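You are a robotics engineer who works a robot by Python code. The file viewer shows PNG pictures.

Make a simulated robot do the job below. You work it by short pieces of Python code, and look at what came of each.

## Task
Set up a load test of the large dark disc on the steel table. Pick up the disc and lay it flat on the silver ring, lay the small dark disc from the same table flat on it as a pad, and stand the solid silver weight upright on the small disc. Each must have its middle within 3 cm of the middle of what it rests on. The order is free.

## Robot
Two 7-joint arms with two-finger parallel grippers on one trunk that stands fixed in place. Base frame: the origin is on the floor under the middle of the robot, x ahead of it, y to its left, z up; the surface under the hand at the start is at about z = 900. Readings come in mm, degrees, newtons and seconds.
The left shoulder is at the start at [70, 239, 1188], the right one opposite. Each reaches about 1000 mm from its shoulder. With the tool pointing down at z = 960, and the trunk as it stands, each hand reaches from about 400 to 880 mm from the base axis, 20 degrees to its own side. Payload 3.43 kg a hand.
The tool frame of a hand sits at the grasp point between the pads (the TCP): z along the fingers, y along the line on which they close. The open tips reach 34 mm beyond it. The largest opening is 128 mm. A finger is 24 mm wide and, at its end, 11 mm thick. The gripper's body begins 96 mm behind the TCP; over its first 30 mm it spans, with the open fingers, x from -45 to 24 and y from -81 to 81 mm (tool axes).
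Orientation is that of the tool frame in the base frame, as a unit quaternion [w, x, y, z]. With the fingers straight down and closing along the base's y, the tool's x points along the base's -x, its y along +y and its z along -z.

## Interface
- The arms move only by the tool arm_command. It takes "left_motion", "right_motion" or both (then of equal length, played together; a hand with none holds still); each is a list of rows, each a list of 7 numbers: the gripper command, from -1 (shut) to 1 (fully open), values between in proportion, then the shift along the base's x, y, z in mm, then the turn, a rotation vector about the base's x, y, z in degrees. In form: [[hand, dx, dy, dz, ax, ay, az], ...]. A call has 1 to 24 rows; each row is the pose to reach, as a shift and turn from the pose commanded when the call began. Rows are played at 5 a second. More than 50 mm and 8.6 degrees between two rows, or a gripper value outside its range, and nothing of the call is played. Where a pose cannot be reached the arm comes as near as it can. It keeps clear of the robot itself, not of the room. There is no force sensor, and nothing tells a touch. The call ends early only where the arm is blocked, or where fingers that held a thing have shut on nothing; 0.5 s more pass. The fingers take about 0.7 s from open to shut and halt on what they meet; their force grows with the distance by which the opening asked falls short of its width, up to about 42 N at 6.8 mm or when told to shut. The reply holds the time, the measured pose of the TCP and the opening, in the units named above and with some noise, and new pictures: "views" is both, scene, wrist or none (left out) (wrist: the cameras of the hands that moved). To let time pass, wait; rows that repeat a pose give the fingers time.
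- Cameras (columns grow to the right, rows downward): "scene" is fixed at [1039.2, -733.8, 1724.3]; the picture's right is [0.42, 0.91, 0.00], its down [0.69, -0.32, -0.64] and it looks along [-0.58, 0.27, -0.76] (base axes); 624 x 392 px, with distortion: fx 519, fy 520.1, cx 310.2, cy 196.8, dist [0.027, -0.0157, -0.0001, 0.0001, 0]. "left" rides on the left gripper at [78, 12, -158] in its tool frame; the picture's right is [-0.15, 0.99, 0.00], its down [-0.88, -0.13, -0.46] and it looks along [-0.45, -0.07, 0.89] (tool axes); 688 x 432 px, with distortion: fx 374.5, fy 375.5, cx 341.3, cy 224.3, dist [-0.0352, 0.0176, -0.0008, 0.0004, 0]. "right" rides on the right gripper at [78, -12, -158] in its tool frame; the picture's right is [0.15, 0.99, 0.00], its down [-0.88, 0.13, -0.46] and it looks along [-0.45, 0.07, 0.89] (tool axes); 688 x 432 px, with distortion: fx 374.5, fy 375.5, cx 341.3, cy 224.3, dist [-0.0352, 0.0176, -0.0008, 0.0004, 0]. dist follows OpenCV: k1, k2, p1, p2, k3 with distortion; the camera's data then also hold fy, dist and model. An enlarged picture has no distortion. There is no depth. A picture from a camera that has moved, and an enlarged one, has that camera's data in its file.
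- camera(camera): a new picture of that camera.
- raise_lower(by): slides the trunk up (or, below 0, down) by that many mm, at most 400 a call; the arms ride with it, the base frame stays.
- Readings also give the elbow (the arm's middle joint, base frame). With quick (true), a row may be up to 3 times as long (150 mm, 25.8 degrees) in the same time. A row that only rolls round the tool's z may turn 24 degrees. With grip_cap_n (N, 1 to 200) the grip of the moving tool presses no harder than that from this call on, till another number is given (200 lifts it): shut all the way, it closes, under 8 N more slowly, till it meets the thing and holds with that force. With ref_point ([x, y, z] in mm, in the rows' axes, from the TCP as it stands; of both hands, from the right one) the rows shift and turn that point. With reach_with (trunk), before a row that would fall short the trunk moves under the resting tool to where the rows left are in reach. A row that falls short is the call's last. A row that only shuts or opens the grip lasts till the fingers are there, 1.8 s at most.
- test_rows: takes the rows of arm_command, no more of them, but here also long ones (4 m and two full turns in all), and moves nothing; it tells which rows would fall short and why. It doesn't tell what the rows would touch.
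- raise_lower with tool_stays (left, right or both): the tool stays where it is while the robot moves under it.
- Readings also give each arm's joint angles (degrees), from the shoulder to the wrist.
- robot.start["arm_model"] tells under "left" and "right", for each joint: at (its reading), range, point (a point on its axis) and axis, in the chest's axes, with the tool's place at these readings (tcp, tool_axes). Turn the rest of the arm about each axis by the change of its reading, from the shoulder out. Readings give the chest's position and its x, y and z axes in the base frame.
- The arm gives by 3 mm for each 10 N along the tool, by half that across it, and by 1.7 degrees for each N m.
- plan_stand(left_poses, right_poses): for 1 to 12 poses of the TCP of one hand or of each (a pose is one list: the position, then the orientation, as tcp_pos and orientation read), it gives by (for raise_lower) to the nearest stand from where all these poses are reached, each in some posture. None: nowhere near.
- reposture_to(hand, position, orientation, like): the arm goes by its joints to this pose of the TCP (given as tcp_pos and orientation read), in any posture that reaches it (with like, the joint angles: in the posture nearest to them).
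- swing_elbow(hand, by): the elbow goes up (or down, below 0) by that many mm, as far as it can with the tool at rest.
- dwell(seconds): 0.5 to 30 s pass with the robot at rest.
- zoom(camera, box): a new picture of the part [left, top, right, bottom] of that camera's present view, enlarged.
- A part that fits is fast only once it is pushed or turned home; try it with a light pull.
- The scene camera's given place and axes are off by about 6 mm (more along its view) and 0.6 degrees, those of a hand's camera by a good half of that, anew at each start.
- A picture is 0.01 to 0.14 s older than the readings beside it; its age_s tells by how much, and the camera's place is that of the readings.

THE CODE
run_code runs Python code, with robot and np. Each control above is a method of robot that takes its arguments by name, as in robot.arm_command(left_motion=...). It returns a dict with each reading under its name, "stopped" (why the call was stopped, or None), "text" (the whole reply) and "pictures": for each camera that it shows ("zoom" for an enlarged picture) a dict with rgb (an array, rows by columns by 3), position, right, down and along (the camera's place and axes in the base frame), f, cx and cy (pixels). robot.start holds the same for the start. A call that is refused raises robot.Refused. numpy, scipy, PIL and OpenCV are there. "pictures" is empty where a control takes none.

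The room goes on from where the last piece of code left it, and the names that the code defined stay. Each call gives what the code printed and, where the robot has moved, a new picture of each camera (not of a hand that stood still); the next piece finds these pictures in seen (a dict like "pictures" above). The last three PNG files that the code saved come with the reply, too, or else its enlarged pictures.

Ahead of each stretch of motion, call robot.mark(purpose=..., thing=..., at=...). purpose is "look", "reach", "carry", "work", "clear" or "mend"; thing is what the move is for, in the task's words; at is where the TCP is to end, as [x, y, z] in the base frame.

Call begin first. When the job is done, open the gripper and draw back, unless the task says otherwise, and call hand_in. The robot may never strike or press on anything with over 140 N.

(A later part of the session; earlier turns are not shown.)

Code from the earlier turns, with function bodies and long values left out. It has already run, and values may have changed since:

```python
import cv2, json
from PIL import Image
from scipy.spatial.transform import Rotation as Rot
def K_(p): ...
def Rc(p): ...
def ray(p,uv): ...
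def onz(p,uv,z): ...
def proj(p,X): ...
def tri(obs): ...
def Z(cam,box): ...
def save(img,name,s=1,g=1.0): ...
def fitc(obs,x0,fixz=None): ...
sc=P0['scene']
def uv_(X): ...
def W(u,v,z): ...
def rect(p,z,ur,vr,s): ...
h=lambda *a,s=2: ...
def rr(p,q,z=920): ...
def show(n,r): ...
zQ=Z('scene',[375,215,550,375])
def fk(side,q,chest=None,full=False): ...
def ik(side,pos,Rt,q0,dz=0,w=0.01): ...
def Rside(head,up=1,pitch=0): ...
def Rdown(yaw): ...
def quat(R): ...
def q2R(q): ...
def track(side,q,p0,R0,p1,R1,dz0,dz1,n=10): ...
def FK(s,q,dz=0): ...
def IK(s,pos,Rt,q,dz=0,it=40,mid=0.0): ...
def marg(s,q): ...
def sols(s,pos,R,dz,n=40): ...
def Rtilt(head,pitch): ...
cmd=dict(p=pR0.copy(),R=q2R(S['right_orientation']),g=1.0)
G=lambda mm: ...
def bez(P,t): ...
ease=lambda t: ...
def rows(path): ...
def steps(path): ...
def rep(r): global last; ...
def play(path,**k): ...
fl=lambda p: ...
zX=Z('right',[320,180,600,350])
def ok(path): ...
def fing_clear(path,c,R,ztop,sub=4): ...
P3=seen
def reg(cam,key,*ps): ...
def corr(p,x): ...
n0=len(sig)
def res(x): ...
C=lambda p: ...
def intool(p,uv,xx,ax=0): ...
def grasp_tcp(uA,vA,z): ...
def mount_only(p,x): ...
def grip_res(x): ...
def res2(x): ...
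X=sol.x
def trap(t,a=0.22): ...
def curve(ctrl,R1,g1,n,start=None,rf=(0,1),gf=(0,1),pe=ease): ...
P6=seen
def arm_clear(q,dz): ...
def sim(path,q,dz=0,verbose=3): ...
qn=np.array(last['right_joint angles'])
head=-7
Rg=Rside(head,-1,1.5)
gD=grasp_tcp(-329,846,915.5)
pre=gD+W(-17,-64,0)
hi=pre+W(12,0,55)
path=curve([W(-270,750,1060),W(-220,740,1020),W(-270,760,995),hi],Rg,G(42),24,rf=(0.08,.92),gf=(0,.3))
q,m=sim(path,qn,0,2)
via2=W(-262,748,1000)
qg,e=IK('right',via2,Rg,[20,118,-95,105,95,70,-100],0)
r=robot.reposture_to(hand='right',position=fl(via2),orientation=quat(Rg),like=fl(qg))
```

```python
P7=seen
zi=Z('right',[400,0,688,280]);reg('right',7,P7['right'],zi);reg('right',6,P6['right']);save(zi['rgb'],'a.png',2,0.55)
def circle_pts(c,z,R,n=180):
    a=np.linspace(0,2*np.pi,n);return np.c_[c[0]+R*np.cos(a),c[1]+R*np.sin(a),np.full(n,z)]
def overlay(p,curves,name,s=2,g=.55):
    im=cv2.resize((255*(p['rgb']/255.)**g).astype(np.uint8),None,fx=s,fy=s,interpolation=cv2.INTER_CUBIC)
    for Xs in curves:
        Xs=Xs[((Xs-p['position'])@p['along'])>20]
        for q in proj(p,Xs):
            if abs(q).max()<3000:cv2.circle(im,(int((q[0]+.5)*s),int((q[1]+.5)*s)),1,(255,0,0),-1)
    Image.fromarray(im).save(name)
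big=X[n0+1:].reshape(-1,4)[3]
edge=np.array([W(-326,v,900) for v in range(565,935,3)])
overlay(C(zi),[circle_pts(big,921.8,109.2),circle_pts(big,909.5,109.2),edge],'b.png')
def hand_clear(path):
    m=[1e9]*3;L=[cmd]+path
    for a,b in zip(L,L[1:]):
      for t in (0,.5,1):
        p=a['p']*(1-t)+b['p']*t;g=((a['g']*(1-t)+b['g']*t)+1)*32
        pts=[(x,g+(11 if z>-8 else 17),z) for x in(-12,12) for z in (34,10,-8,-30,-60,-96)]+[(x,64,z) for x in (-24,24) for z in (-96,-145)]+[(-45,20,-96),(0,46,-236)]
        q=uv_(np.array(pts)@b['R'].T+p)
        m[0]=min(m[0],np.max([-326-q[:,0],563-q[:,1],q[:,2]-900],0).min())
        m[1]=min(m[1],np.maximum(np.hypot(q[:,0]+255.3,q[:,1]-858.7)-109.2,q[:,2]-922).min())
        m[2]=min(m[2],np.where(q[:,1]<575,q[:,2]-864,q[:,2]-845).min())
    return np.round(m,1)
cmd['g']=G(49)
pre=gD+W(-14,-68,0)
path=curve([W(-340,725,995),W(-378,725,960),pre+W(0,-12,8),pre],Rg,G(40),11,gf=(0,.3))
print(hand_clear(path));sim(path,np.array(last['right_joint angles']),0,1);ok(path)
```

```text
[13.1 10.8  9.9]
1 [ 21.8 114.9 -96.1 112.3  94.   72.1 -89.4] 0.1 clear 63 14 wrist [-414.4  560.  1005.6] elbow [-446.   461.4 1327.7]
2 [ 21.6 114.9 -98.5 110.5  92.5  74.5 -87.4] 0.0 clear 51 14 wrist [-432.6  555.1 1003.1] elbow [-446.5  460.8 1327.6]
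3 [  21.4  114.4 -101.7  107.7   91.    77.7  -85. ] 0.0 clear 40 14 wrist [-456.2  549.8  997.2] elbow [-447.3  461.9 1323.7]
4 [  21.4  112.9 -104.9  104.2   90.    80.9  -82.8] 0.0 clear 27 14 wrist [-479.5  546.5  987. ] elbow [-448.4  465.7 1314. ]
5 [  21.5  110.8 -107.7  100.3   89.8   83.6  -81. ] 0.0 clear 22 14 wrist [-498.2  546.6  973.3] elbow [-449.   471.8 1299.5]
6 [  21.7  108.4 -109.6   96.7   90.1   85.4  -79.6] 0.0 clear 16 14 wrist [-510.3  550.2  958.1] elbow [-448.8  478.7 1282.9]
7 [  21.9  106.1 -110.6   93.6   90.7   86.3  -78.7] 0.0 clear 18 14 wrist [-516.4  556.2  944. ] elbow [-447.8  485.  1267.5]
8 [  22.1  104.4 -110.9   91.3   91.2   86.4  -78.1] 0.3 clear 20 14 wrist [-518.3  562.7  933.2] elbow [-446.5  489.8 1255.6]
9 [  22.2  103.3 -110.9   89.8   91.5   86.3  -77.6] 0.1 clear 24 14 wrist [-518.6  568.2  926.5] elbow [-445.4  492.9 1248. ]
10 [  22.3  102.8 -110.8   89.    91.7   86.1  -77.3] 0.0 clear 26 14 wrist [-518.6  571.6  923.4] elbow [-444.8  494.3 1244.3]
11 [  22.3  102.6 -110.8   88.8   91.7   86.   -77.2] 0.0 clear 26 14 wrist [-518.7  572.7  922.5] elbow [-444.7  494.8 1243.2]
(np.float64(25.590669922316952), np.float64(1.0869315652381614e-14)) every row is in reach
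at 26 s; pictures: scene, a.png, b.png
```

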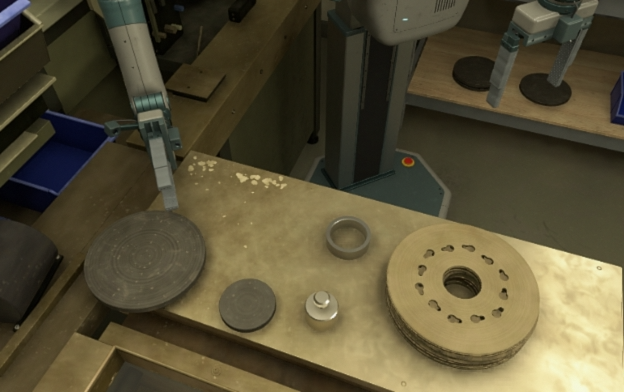

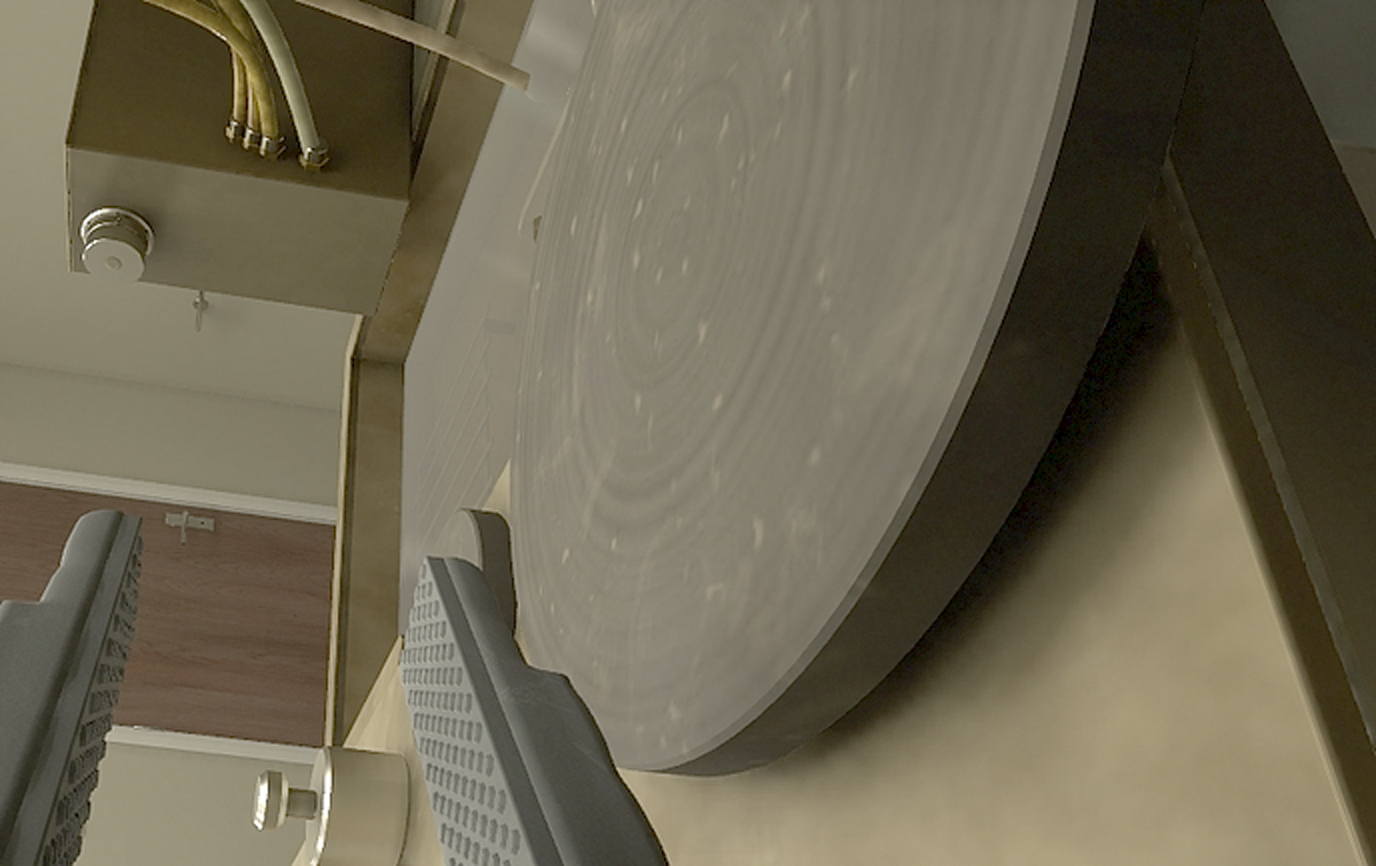

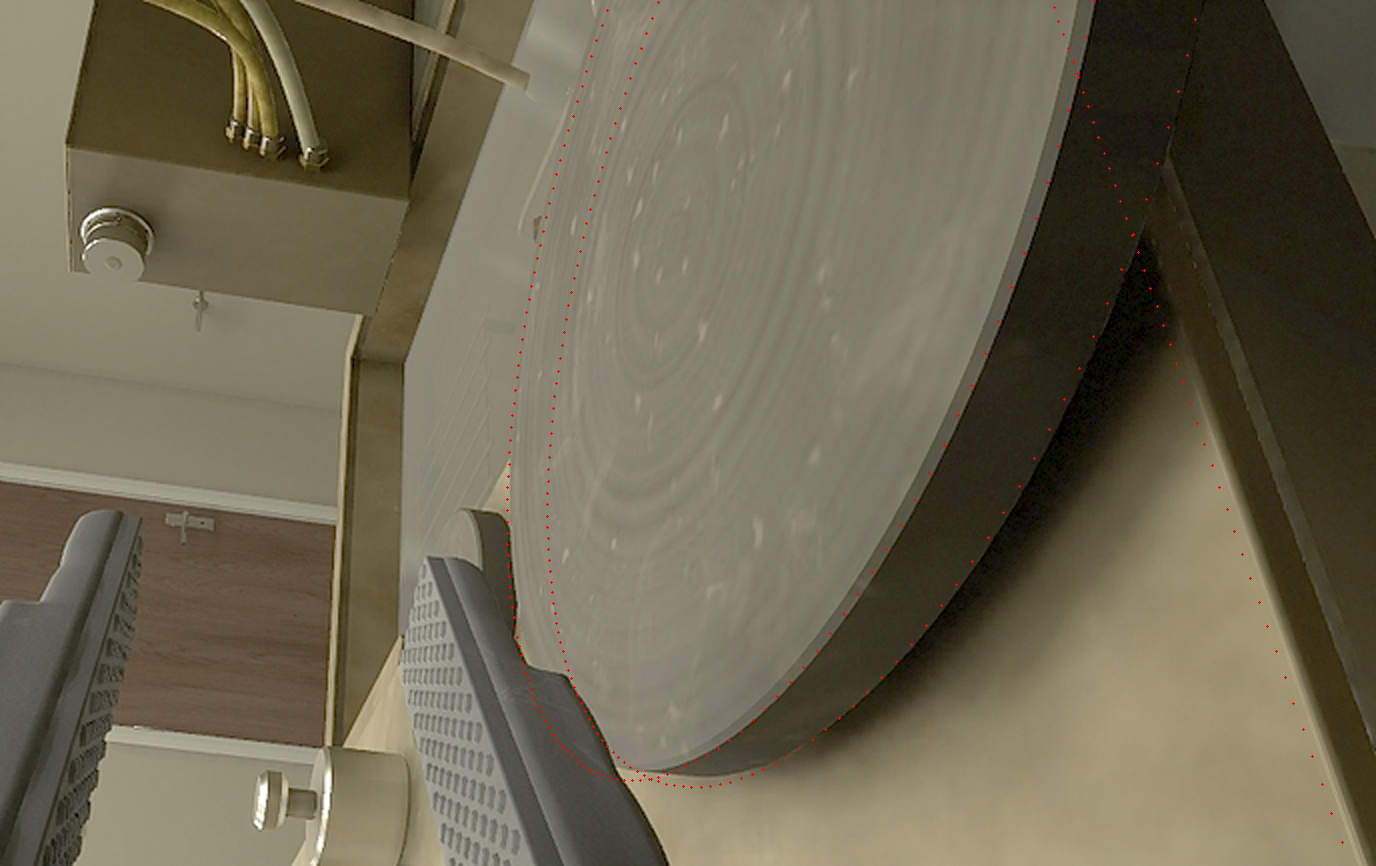

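```python
robot.mark(purpose='reach',thing='large dark disc',at=fl(pre))
r=play(path)
zj=Z('right',[200,0,560,226]);zk=Z('scene',[40,110,240,260]);reg('right',8,zj);reg('scene',None,zk)
overlay(C(zj),[circle_pts(big,921.8,109.2),circle_pts(big,909.5,109.2),edge],'a.png',2,.45);save(zk['rgb'],'b.png',2,.6)
```

```text
t 28.7 stop None tcp [270.9, -799.6, 915.8] cmd [ 272.4 -800.4  916.4] rot err [-0.1  0.2 -0. ] gap 40.4 
  q [22.2, 103.3, -110.9, 90.0, 91.6, 86.2, -77.9] elbow [33.3, -659.5, 1248.3] chest [3.6, -4.2, 1188.1]
at 29 s; pictures: scene, right, a.png, b.png
```

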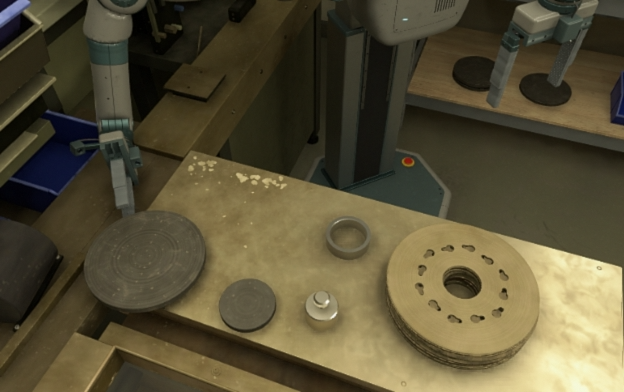

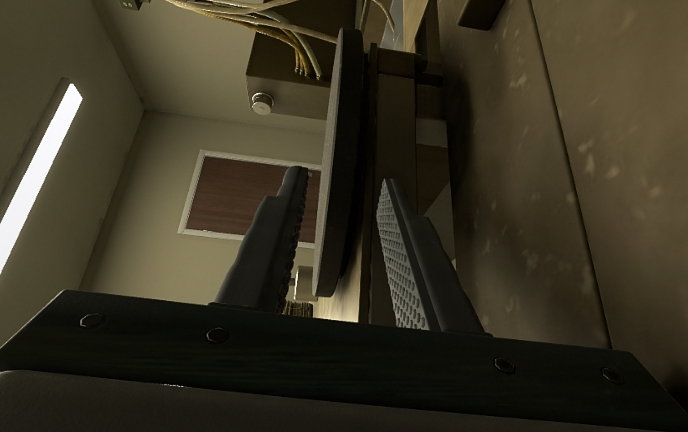

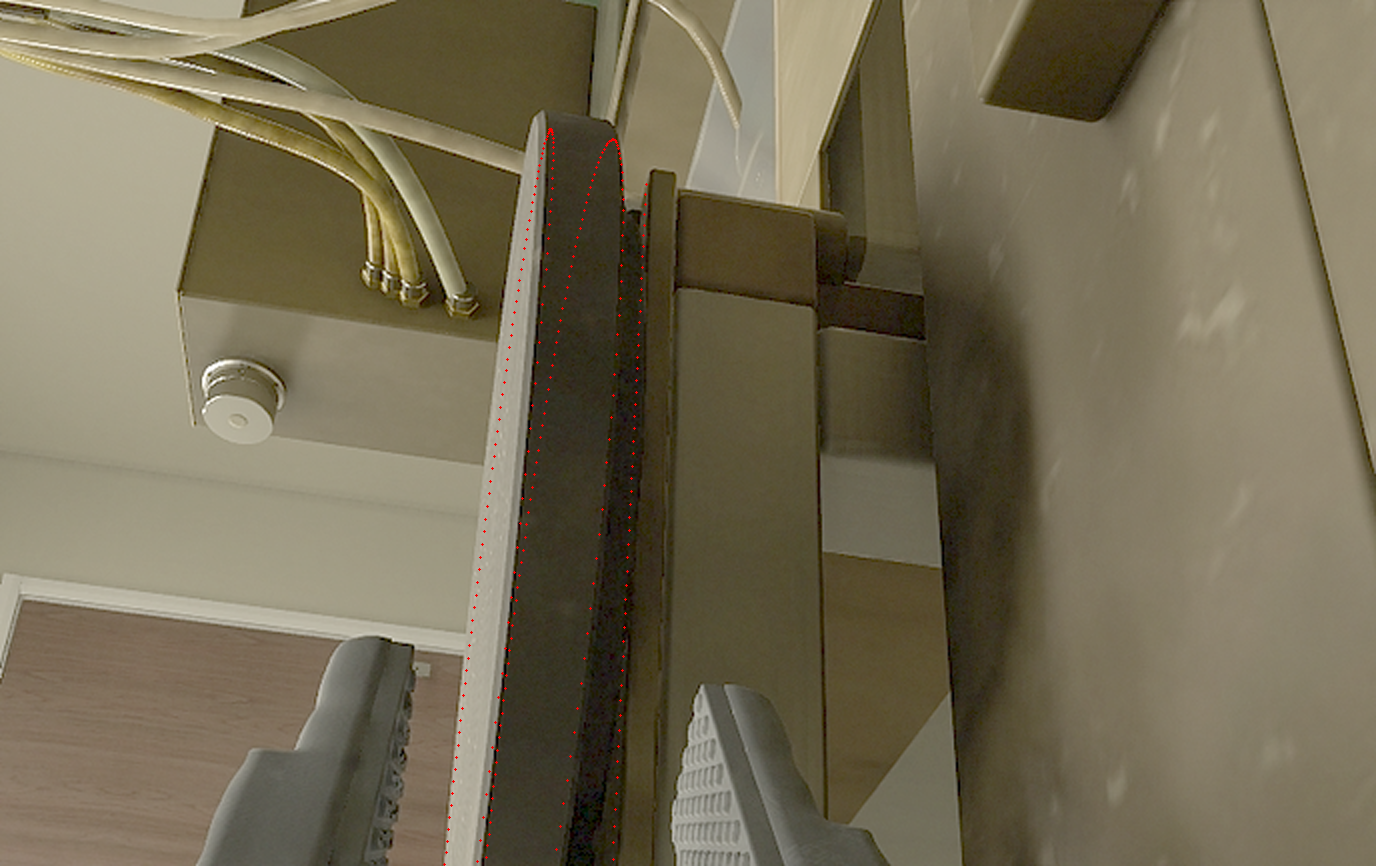

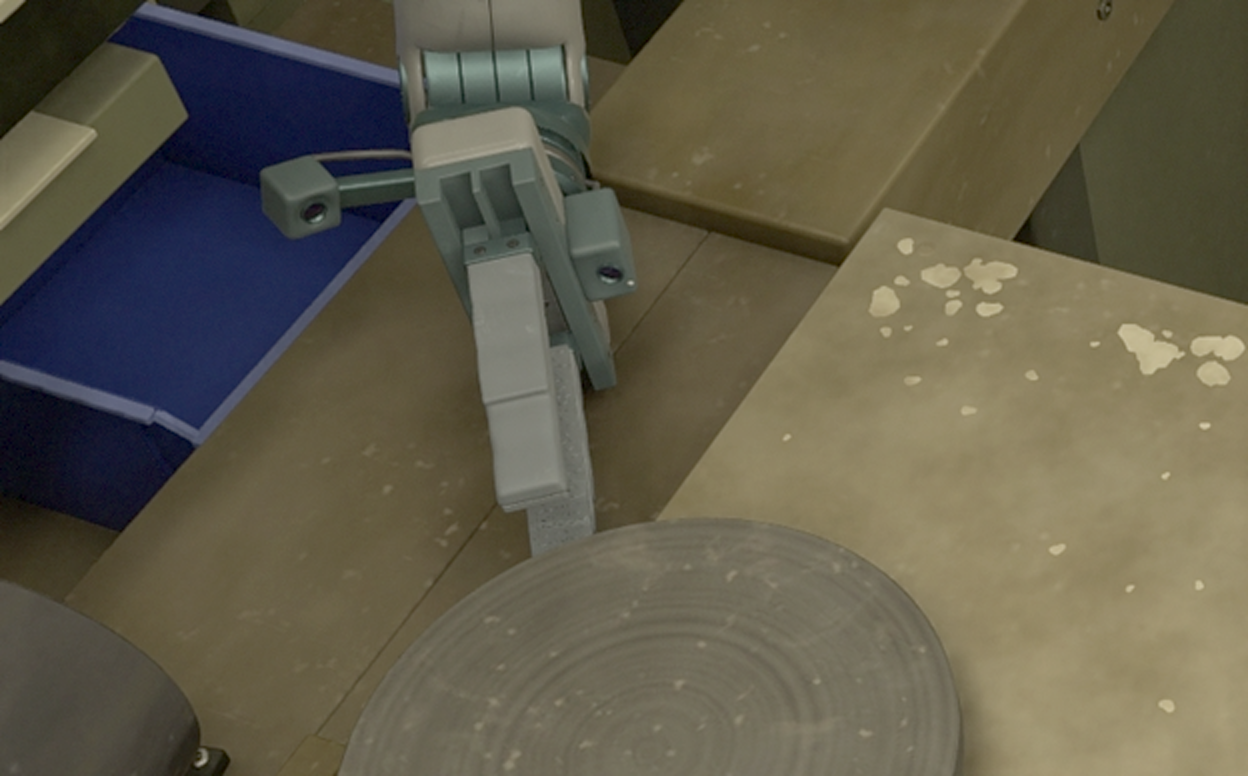

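```python
P8=seen;reg('right',8,P8['right'])
zl=Z('right',[300,15,440,105]);zm=Z('right',[270,215,410,305]);zn=Z('right',[280,105,440,215]);reg('right',8,zl,zm,zn)
save(zl['rgb'],'a.png',1.5,.35);save(zm['rgb'],'b.png',1.5,.35);save(zn['rgb'],'c.png',1.5,.35)
```

```text
at 29 s; pictures: a.png, b.png, c.png
```

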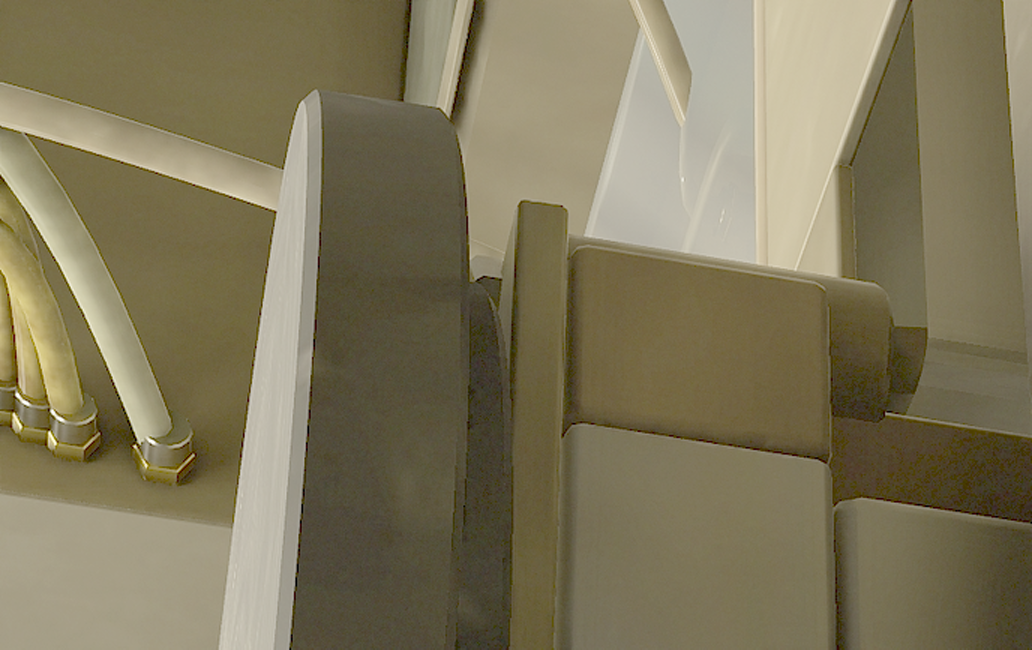

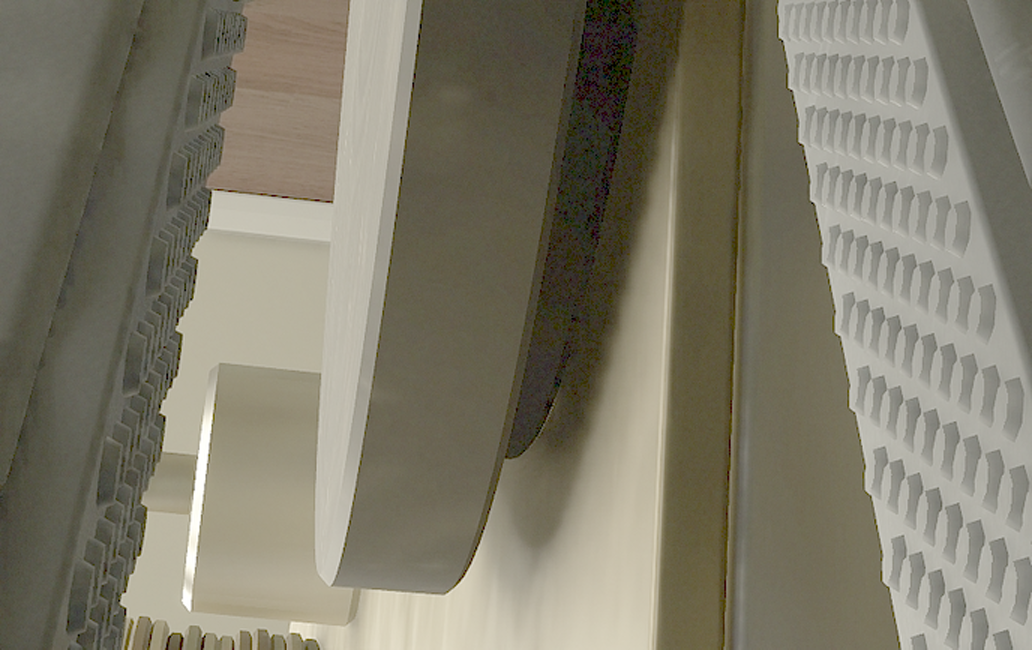

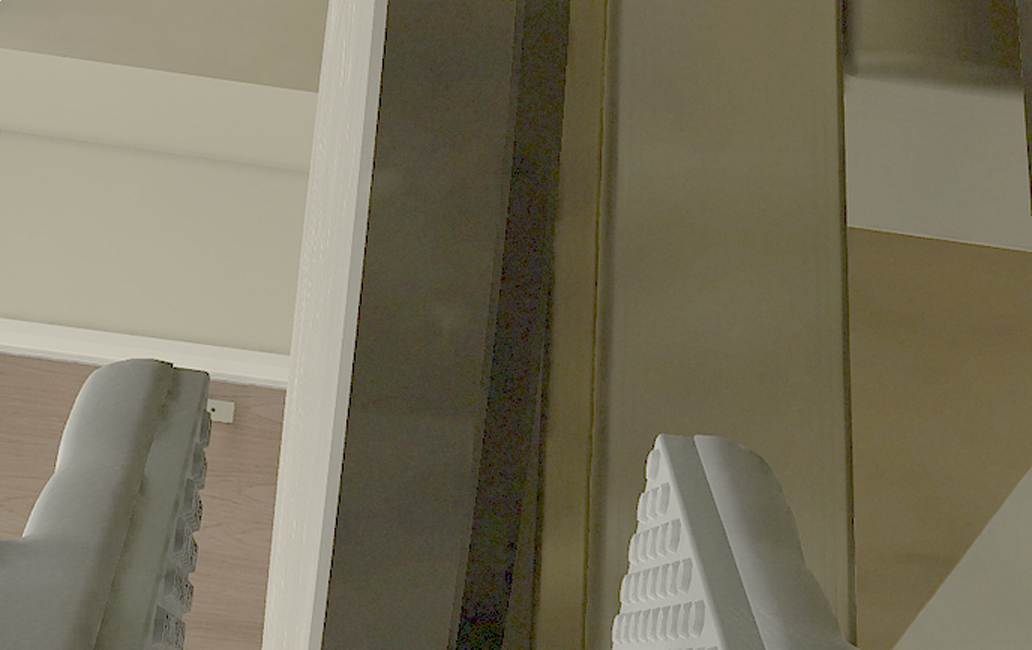

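```python
def azi(p,uv):
    d=uv_(ray(C(p),h(*uv,s=1.5))[0]);return np.arctan2(d[1],d[0]),d[2]/np.hypot(d[0],d[1])
o=uv_(C(zl)['position']);print('cam',o)
a1,_=azi(zl,(380,98));a2,_=azi(zm,(390,590));f1,_=azi(zl,(490,277));f2,_=azi(zm,(510,459))
for Rr in (109.2,110):
    D=Rr/np.sin((a1-a2)/2);am=(a1+a2)/2
    print(Rr,'centre',o[:2]+D*np.array([np.cos(am),np.sin(am)]),'foot r',D*np.sin(f1-am),D*np.sin(am-f2))
L=D*np.cos((a1-a2)/2)
print('rim z',[round(o[2]+L*azi(p,q)[1],1) for p,q in ((zl,(305,98)),(zl,(450,120)),(zm,(320,578)),(zm,(458,587)))])
print('foot bottom z',o[2]+D*np.cos(am-f2)*azi(zm,(515,459))[1])
# table end face: top edge seen at grazing angle
for p,q in ((zl,(521,201)),(zl,(512,500)),(zm,(660,500))):
    a,s=azi(p,q);Lx=(-326-o[0])/np.cos(a);print('edge',o[1]+Lx*np.sin(a),o[2]+Lx*s)
print('edge from P7',uv_(onz(C(zi),h((1213,430),(1350,840)),900)))
pt=np.array(last['right_tcp_pos']);Rt=q2R(last['right_orientation'])
print('tips by reading',uv_(np.array([[-12,-20,34],[12,-20,34]])@Rt.T+pt))
print('tips by scene',uv_(onz(C(zk),h((568,500),(503,511)),935)))
print('table by scene',uv_(onz(C(zk),h((657,517),(770,363),(884,209)),900)))
print('disc by scene',uv_(fitc([(C(zk),h((342,770),(450,620),(600,532),(710,517),(850,560),(960,710)))],big,fixz=922)[0][:3]))
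print('rail corners',[(lambda d,oo:oo+d*((-96-oo[2])/d[:,2])[:,None])(ray(C(zk),h((615,385),(531,148)))@Rt,(C(zk)['position']-pt)@Rt)])
```

```text
cam [-529.7  680.1  932.6]
109.2 centre [-257.   861.4] foot r 94.23064082969343 93.19445226861865
110 centre [-255.   862.7] foot r 94.92097519474613 93.87719550868178
rim z [np.float64(924.6), np.float64(909.4), np.float64(920.7), np.float64(905.1)]
foot bottom z 899.5079949630635
edge 938.5296256996787 898.8269754253057
edge 893.7351887264018 898.2990521247295
edge 740.670101933595 898.6383731844192
edge from P7 [[-327.5  760.8  900. ]
 [-326.8  711.9  900. ]]
tips by reading [[-343.1  776.8  934.8]
 [-362.   791.6  934.8]]
tips by scene [[-338.   777.1  935. ]
 [-358.   790.2  935. ]]
table by scene [[-324.9  750.9  900. ]
 [-325.1  663.7  900. ]
 [-324.8  567.3  900. ]]
disc by scene [-253.4  860.5  922. ]
rail corners [array([[-26.8,  66.7, -96. ],
       [-28.6, -76.6, -96. ]])]
at 29 s; pictures: none, as the robot has not moved
```

```python
off=np.array(last['right_tcp_pos'])-cmd['p'];print(off)
Rg=Rside(-6,-1,1.8);gD=grasp_tcp(-330.5,848,912.3)
path=curve([gD+W(-14,-35,0),gD+W(-6,-8,0),gD],Rg,G(40),9)
print(hand_clear(path),uv_(gD));sim(path,np.array(last['right_joint angles']),0,4)
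if ok(path):
    robot.mark(purpose='reach',thing='large dark disc',at=fl(gD))
    r=play(path)
    zj=Z('right',[270,120,470,250]);zk=Z('scene',[60,190,180,290]);reg('right',9,zj);reg('scene',None,zk)
    save(zj['rgb'],'a.png',1.5,.4);save(zk['rgb'],'b.png',1.5,.6)
```

```text
[-1.5  0.8 -0.6]
[  5.1 -32.5   7.3] [-361.2  829.1  913.4]
1 [  22.4  102.5 -110.5   88.2   91.7   85.6  -76.8] 0.1 clear 26 14 wrist [-518.8  576.4  922.3] elbow [-444.4  495.2 1242.2]
5 [  23.7  100.2 -106.3   80.8   90.5   80.1  -71.6] 0.3 clear 30 14 wrist [-516.   625.5  920.6] elbow [-440.5  502.3 1226.5]
9 [  24.4   99.3 -104.2   78.3   89.2   77.3  -69.9] 0.0 clear 29 7 wrist [-509.7  645.8  920.7] elbow [-438.5  505.4 1220.1]
(np.float64(13.621631095233418), np.float64(0.14872215908046632)) every row is in reach
t 30.7 stop None tcp [331.0, -841.7, 914.4] cmd [ 330.9 -841.7  913.4] rot err [ 0.  -0.2  0.1] gap 40.4 
  q [24.0, 100.0, -103.9, 79.3, 89.1, 77.7, -70.2] elbow [46.4, -669.0, 1223.2] chest [3.7, -4.4, 1188.1]
at 31 s; pictures: scene, right, a.png, b.png
```

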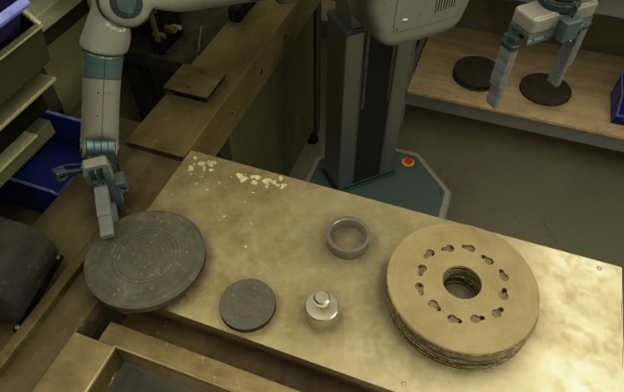

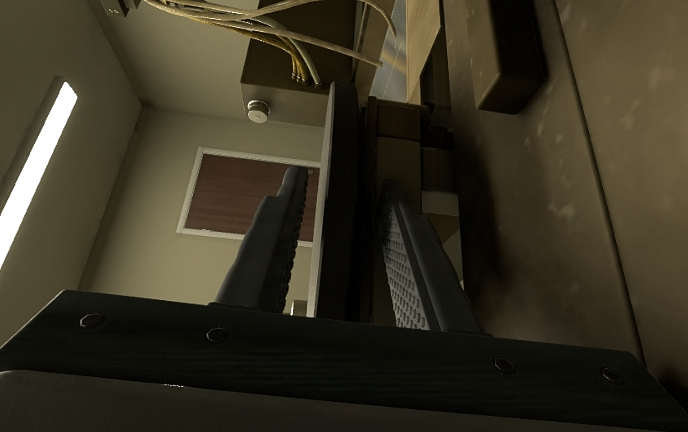

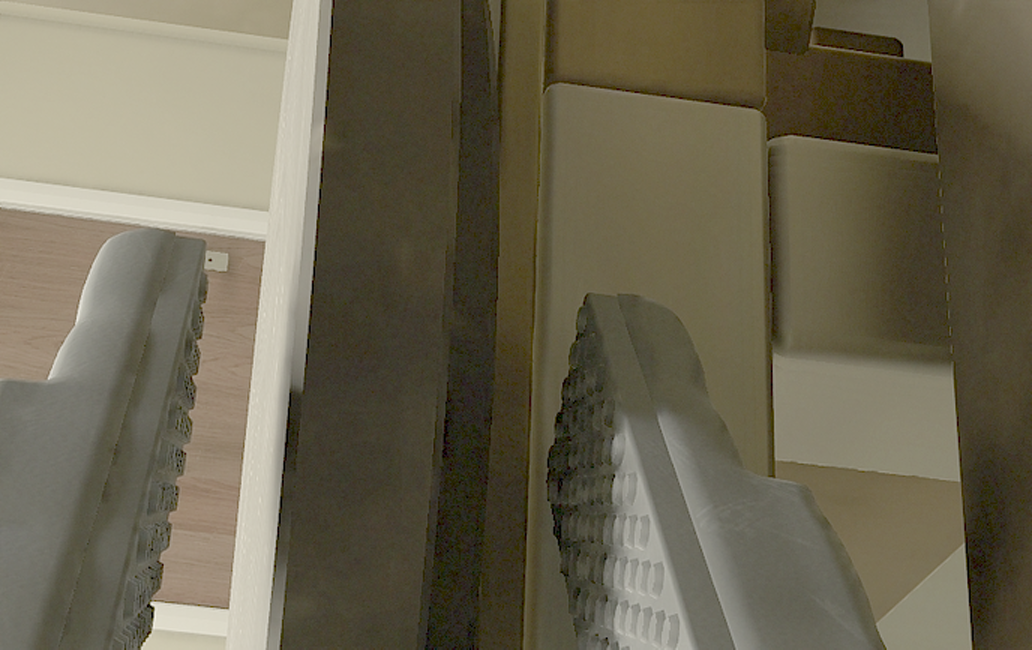

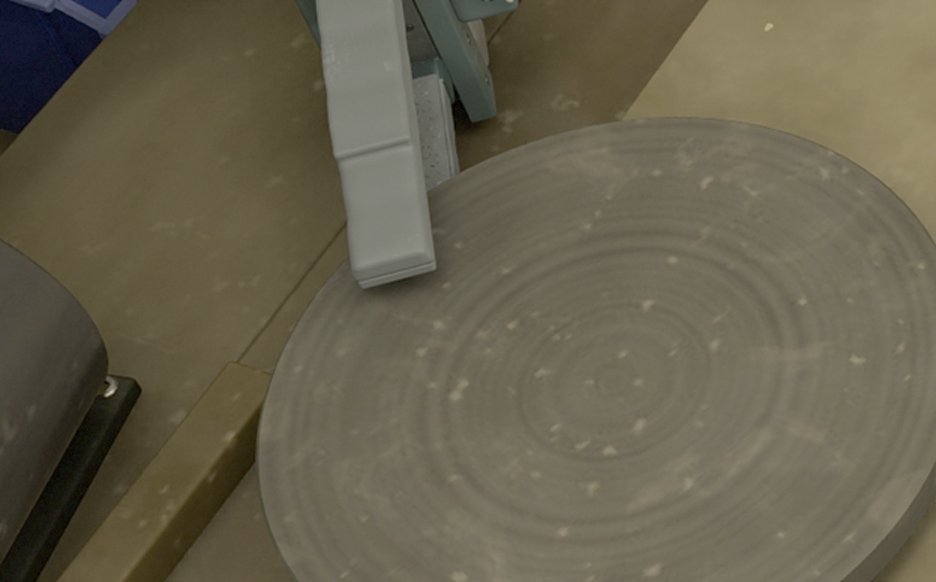

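```python
P9=seen;reg('right',9,P9['right']);zk9=zk;zj9=zj
pt=np.array(last['right_tcp_pos']);Rt=q2R(last['right_orientation'])
tr=uv_(np.array([[-12,-20,34],[12,-20,34]])@Rt.T+pt);print('tips by reading',tr)
ts=uv_(onz(C(zk),h((436,268),(363,288),s=1.5),tr[0,2]));print('tips by scene',ts)
zref=Z('scene',[70,195,220,320]);reg('scene',None,zref)
if ts[0,0]<-325:
    robot.mark(purpose='reach',thing='large dark disc',at=fl(gD))
    r=play([dict(cmd,g=G(32),p=gD+[0,0,-1]),dict(cmd,g=-1,p=gD+[0,0,-1])])
    zj=Z('right',[230,70,470,330]);zk=Z('scene',[70,195,220,320]);reg('right',9,zj);reg('scene',None,zk)
    save(zj['rgb'],'a.png',1.5,.4);save(zk['rgb'],'b.png',1.5,.6)
```

```text
tips by reading [[-330.   848.4  933.4]
 [-348.6  863.6  933.4]]
tips by scene [[-325.4  846.9  933.4]
 [-342.8  861.7  933.4]]
t 31.5 stop None tcp [330.8, -841.8, 914.3] cmd [ 330.9 -841.7  912.4] rot err [-0.7 -1.2  0.2] gap 21.8 
  q [24.1, 99.4, -104.3, 78.7, 89.7, 79.0, -71.0] elbow [46.0, -669.5, 1220.1] chest [3.6, -3.9, 1188.2]
at 32 s; pictures: scene, right, a.png, b.png
```

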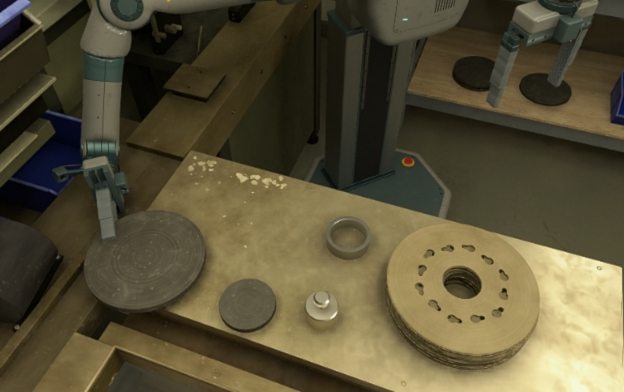

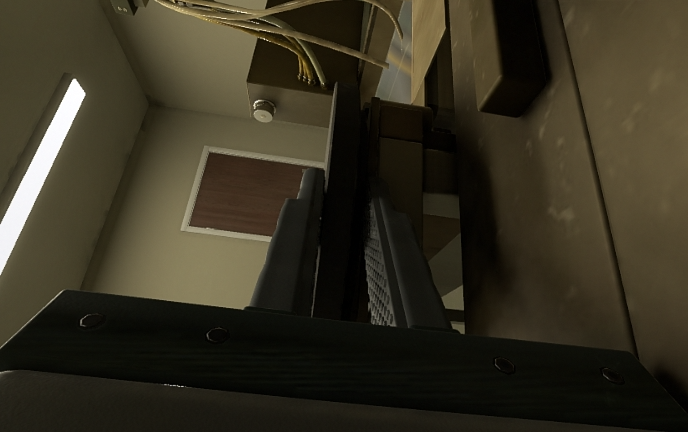

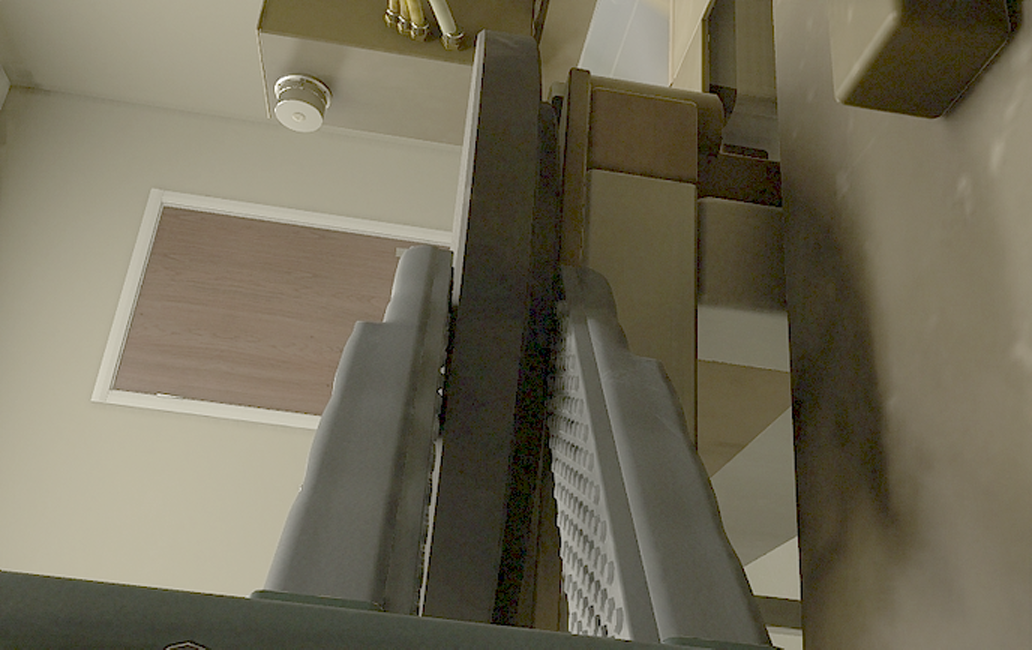

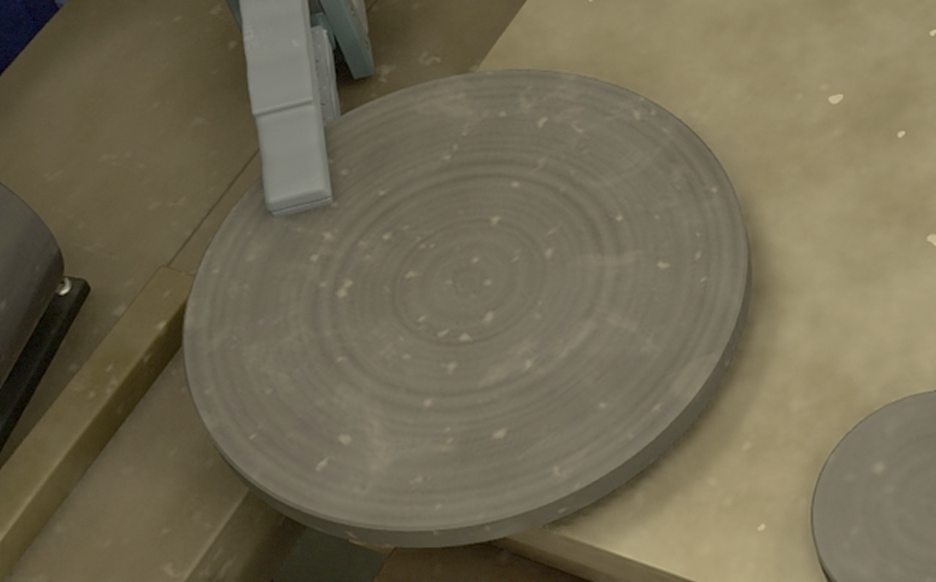

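```python
zk10=zk;grip_pose=(np.array(last['right_tcp_pos']),q2R(last['right_orientation']))
up1=gD+W(0,-8,32);R1=Rside(-6,-1,0)
path=curve([gD+W(-1,0,18),up1],R1,-1,7)
sim(path,np.array(last['right_joint angles']),0,3)
if ok(path):
    robot.mark(purpose='carry',thing='large dark disc',at=fl(up1))
    r=play(path)
    zj=Z('right',[230,70,470,330]);zk=Z('scene',[70,180,220,305]);reg('right',10,zj);reg('scene',None,zk)
    save(zj['rgb'],'a.png',1.5,.4);save(zk['rgb'],'b.png',1.5,.6)
```

```text
1 [  24.    99.4 -103.8   78.4   89.3   77.4  -69.9] 0.1 clear 29 7 wrist [-509.8  645.7  921.4] elbow [-438.3  505.5 1220.8]
4 [  24.3  101.5 -103.2   80.5   89.    77.6  -70. ] 0.1 clear 23 14 wrist [-510.2  642.8  936.5] elbow [-441.6  499.7 1235.3]
7 [  24.4  103.  -103.1   82.3   88.9   78.1  -70.5] 0.0 clear 17 14 wrist [-509.8  637.7  945.3] elbow [-443.7  495.5 1245. ]
(np.float64(7.2267560337232535), np.float64(0.3296703296703426)) every row is in reach
t 33.6 stop None tcp [324.5, -837.9, 942.7] cmd [ 325.2 -836.1  945.4] rot err [-0.1  0.3  0.2] gap 21.7 
  q [24.2, 103.6, -103.1, 83.3, 88.8, 78.2, -71.2] elbow [36.5, -661.5, 1249.3] chest [4.4, -6.2, 1187.7]
at 34 s; pictures: scene, right, a.png, b.png
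```

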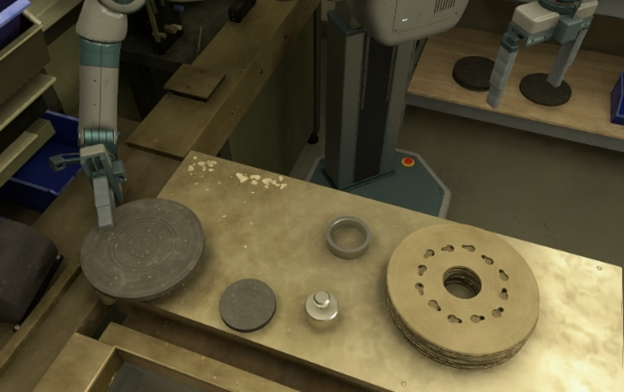

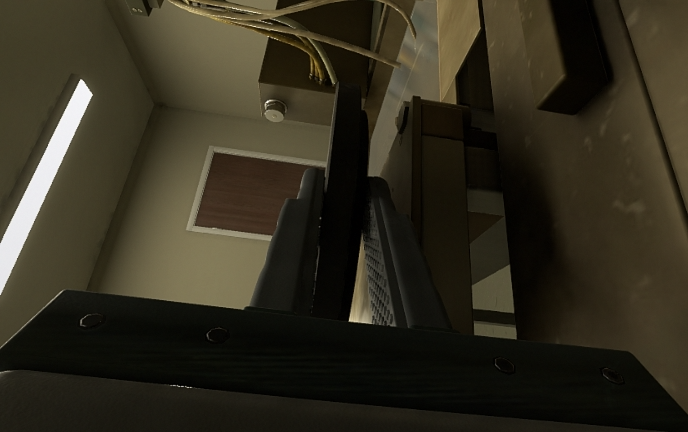

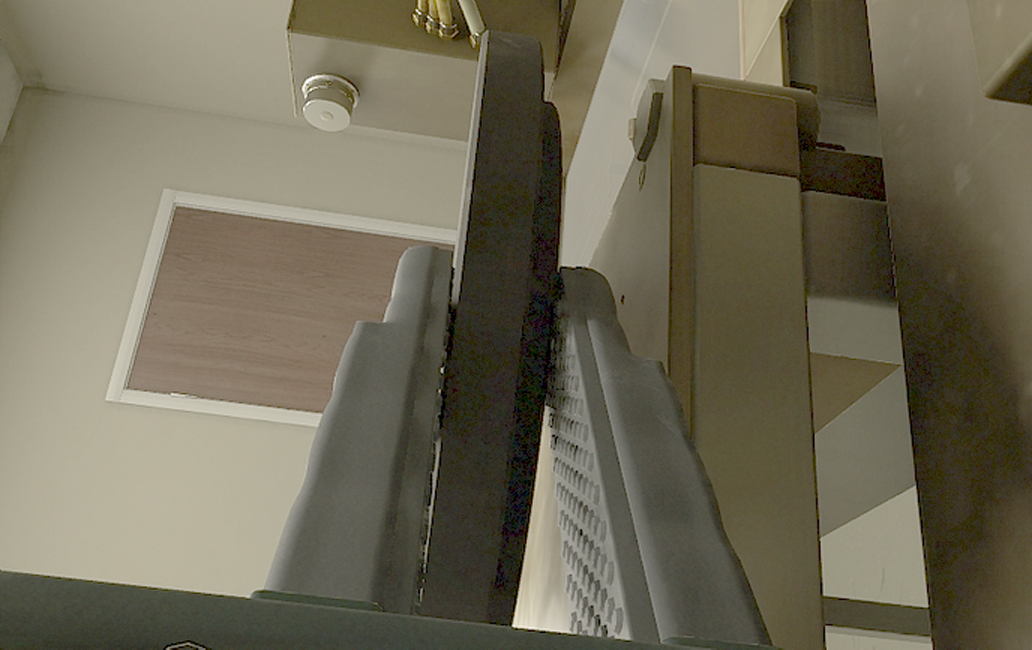

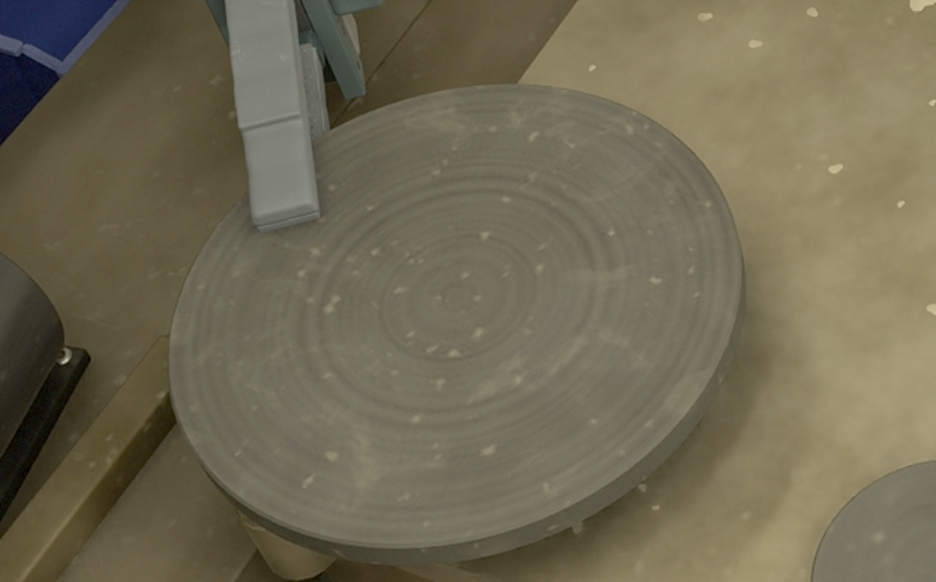

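```python
zj10=zj;zk11=zk
ring=X[n0+1:].reshape(-1,4)[0]
r_=fitc([(C(zQ),h((258,290),(560,39),(997,420),(680,672),(340,115),(850,135),(920,585),(400,565))),(C(zX),h((85,690),(200,555),(350,450),(535,385),(900,380),(1080,450),(1200,555),(1277,750)))],[730,-308,954,127]);show('stack top',r_);stack=r_[0]
print('edge from ring',np.hypot(*(stack[:2]-ring[:2]))-stack[3])
away=np.r_[ring[:2]-stack[:2],0];away/=np.linalg.norm(away)
tgt=np.r_[ring[:2],0]+20.5*away;print('target',tgt,uv_(tgt))
overlay(C(P3['right']),[circle_pts(tgt,z,109.5) for z in (932,947,956)],'a.png',2,.6)
overlay(C(zQ),[circle_pts(tgt,z,109.5) for z in (932,947)],'b.png',2,.8)
cT=grip_pose[1].T@(W(-255,861,911)-grip_pose[0]);print('disc centre in tool',cT)
qn=np.array(last['right_joint angles'])
for hd in (-25,-32,-40):
    Rp=Rside(hd,-1,-0.6);pl=tgt-Rp@cT;pl[2]=941
    hov=pl+12*away+[0,0,22]
    path=curve([W(-350,770,1010),W(-250,680,1030),hov+W(-90,0,45),hov],Rp,-1,22,rf=(.1,.9))
    print(hd,uv_(pl),hand_clear(path+[dict(path[-1],p=pl)])[0]);ok(path+[dict(path[-1],p=pl),dict(path[-1],p=pl-45*Rp[:,2]+25*Rp[:,0])])
    sim(path,qn,0,5)
```

```text
stack top [ 733.2 -310.7  957.6  126.8] [298.7 738.2 957.6] [-1.3  0.1  0.6 -0.5 -1.1  3.7 -1.5 -0.9  0.9  0.9  1.9  1.3  0.2 -0.7
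 -1.7 -1.9]
edge from ring 95.8036391366726
target [ 524.9 -436.     0. ] [ 62.9 679.4   0. ]
disc centre in tool [-62.4   1.8  91.9]
-25 [-27.2 614.4 941. ] 22.5
(np.float64(51.47815070493501), np.float64(1.3847162289487553)) right hand would fall short: row 15, 16, 17, 18, 19, 20, 21, 22, 23, 24 (row 15: joint 4 at its end (1 is at the shoulder); short by 28.0 mm and 2.0 degrees; the last pose is in reach with the trunk moved by 50.0 mm; with reach_with the robot looks for a place from which the rows are in reach)
1 [  24.3  103.3 -103.    82.8   88.9   78.1  -70.7] 0.0 clear 16 14 wrist [-509.5  636.5  946.9] elbow [-443.9  494.8 1247. ]
6 [  24.5  111.1 -102.2   98.6   91.6   76.4  -79.6] 0.0 clear 15 14 wrist [-477.   587.6  983.3] elbow [-451.3  468.9 1299. ]
11 [  26.4  116.2 -101.1  128.9  104.5   77.5 -107.8] 0.0 clear 134 0 wrist [-354.7  484.5 1008.7] elbow [-455.8  446.8 1329.3]
16 [  -4.2   97.6  -69.1  144.   114.9   98.2 -138.4] 17.6 clear 91 0 wrist [-211.6  417.8  967.8] elbow [-413.2  531.8 1214.4]
21 [ -33.7   68.1  -18.8  144.   118.2   82.2 -167.5] 18.9 clear 154 0 wrist [-125.5  399.4  935.4] elbow [-446.3  449.2 1030.6]
22 [ -33.4   67.   -18.4  144.   118.4   81.3 -168.6] 18.3 clear 157 0 wrist [-123.   399.   935.1] elbow [-446.2  444.5 1023.8]
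-32 [-18.6 603.9 941. ] 23.4
(np.float64(51.47815070493502), np.float64(1.8944349487302579)) right hand would fall short: row 14, 15, 16, 17, 18, 19, 20, 21, 22, 23, 24 (row 14: joint 4 at its end (1 is at the shoulder); short by 27.0 mm and 2.0 degrees; the last pose is in reach with the trunk moved by 50.0 mm; with reach_with the robot looks for a place from which the rows are in reach)
1 [  24.3  103.3 -103.    82.8   88.9   78.1  -70.7] 0.0 clear 16 14 wrist [-509.5  636.5  946.9] elbow [-443.9  494.8 1247. ]
6 [  24.7  111.3 -102.2   99.4   92.7   76.1  -80.6] 0.0 clear 17 14 wrist [-473.7  585.1  983.3] elbow [-451.7  468.1 1300. ]
11 [  27.1  115.6 -101.2  131.7  108.7   79.1 -112. ] 0.0 clear 133 0 wrist [-339.2  474.5 1008.7] elbow [-456.9  447.9 1324.7]
16 [ -31.2   91.   -39.4  144.   115.6  103.8 -146.2] 30.5 clear 98 0 wrist [-184.   406.3  948.9] elbow [-412.5  532.5 1164. ]
21 [  -4.6   68.3  -51.2  144.   117.5  101.5 -172. ] 24.9 clear 161 0 wrist [-83.3 381.2 925.8] elbow [-390.5  498.1 1005.8]
22 [  -2.4   68.4  -53.5  144.   117.9  102.4 -172. ] 24.1 clear 161 0 wrist [-80.9 380.8 925.8] elbow [-386.2  502.3 1006. ]
-40 [ -7.3 593.3 941. ] 23.7
(np.float64(51.478150704935), np.float64(2.4770642085417314)) right hand would fall short: row 13, 14, 15, 16, 17, 18, 19, 20, 21, 22, 23, 24 (row 13: joint 4 at its end (1 is at the shoulder); short by 17.0 mm and 1.0 degrees; the last pose is in reach with the trunk moved by 50.0 mm; with reach_with the robot looks for a place from which the rows are in reach)
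1 [  24.3  103.3 -103.    82.8   88.9   78.1  -70.7] 0.0 clear 16 14 wrist [-509.5  636.5  946.9] elbow [-443.9  494.8 1247. ]
6 [  24.9  111.4 -102.2  100.4   93.9   75.8  -81.7] 0.0 clear 20 14 wrist [-469.8  582.3  983.3] elbow [-452.   467.1 1300.9]
11 [  28.   114.6 -101.1  134.7  113.6   81.5 -116.8] 0.0 clear 129 0 wrist [-320.6  464.5 1008.7] elbow [-457.9  450.5 1317.6]
16 [ -32.    74.4  -27.3  144.   114.4   99.8 -163.1] 40.5 clear 133 0 wrist [-139.8  392.9  931.6] elbow [-439.8  476.9 1063.4]
21 [  15.7   66.1  -72.4  144.   119.5  115.  -172. ] 29.8 clear 174 0 wrist [-53.4 371.3 925.6] elbow [-342.2  532.5  996.5]
22 [  16.2   65.9  -72.8  144.   119.8  115.  -172. ] 29.3 clear 175 0 wrist [-52.  371.1 925.9] elbow [-340.5  533.2  995.9]
at 34 s; pictures: scene, a.png, b.png
```

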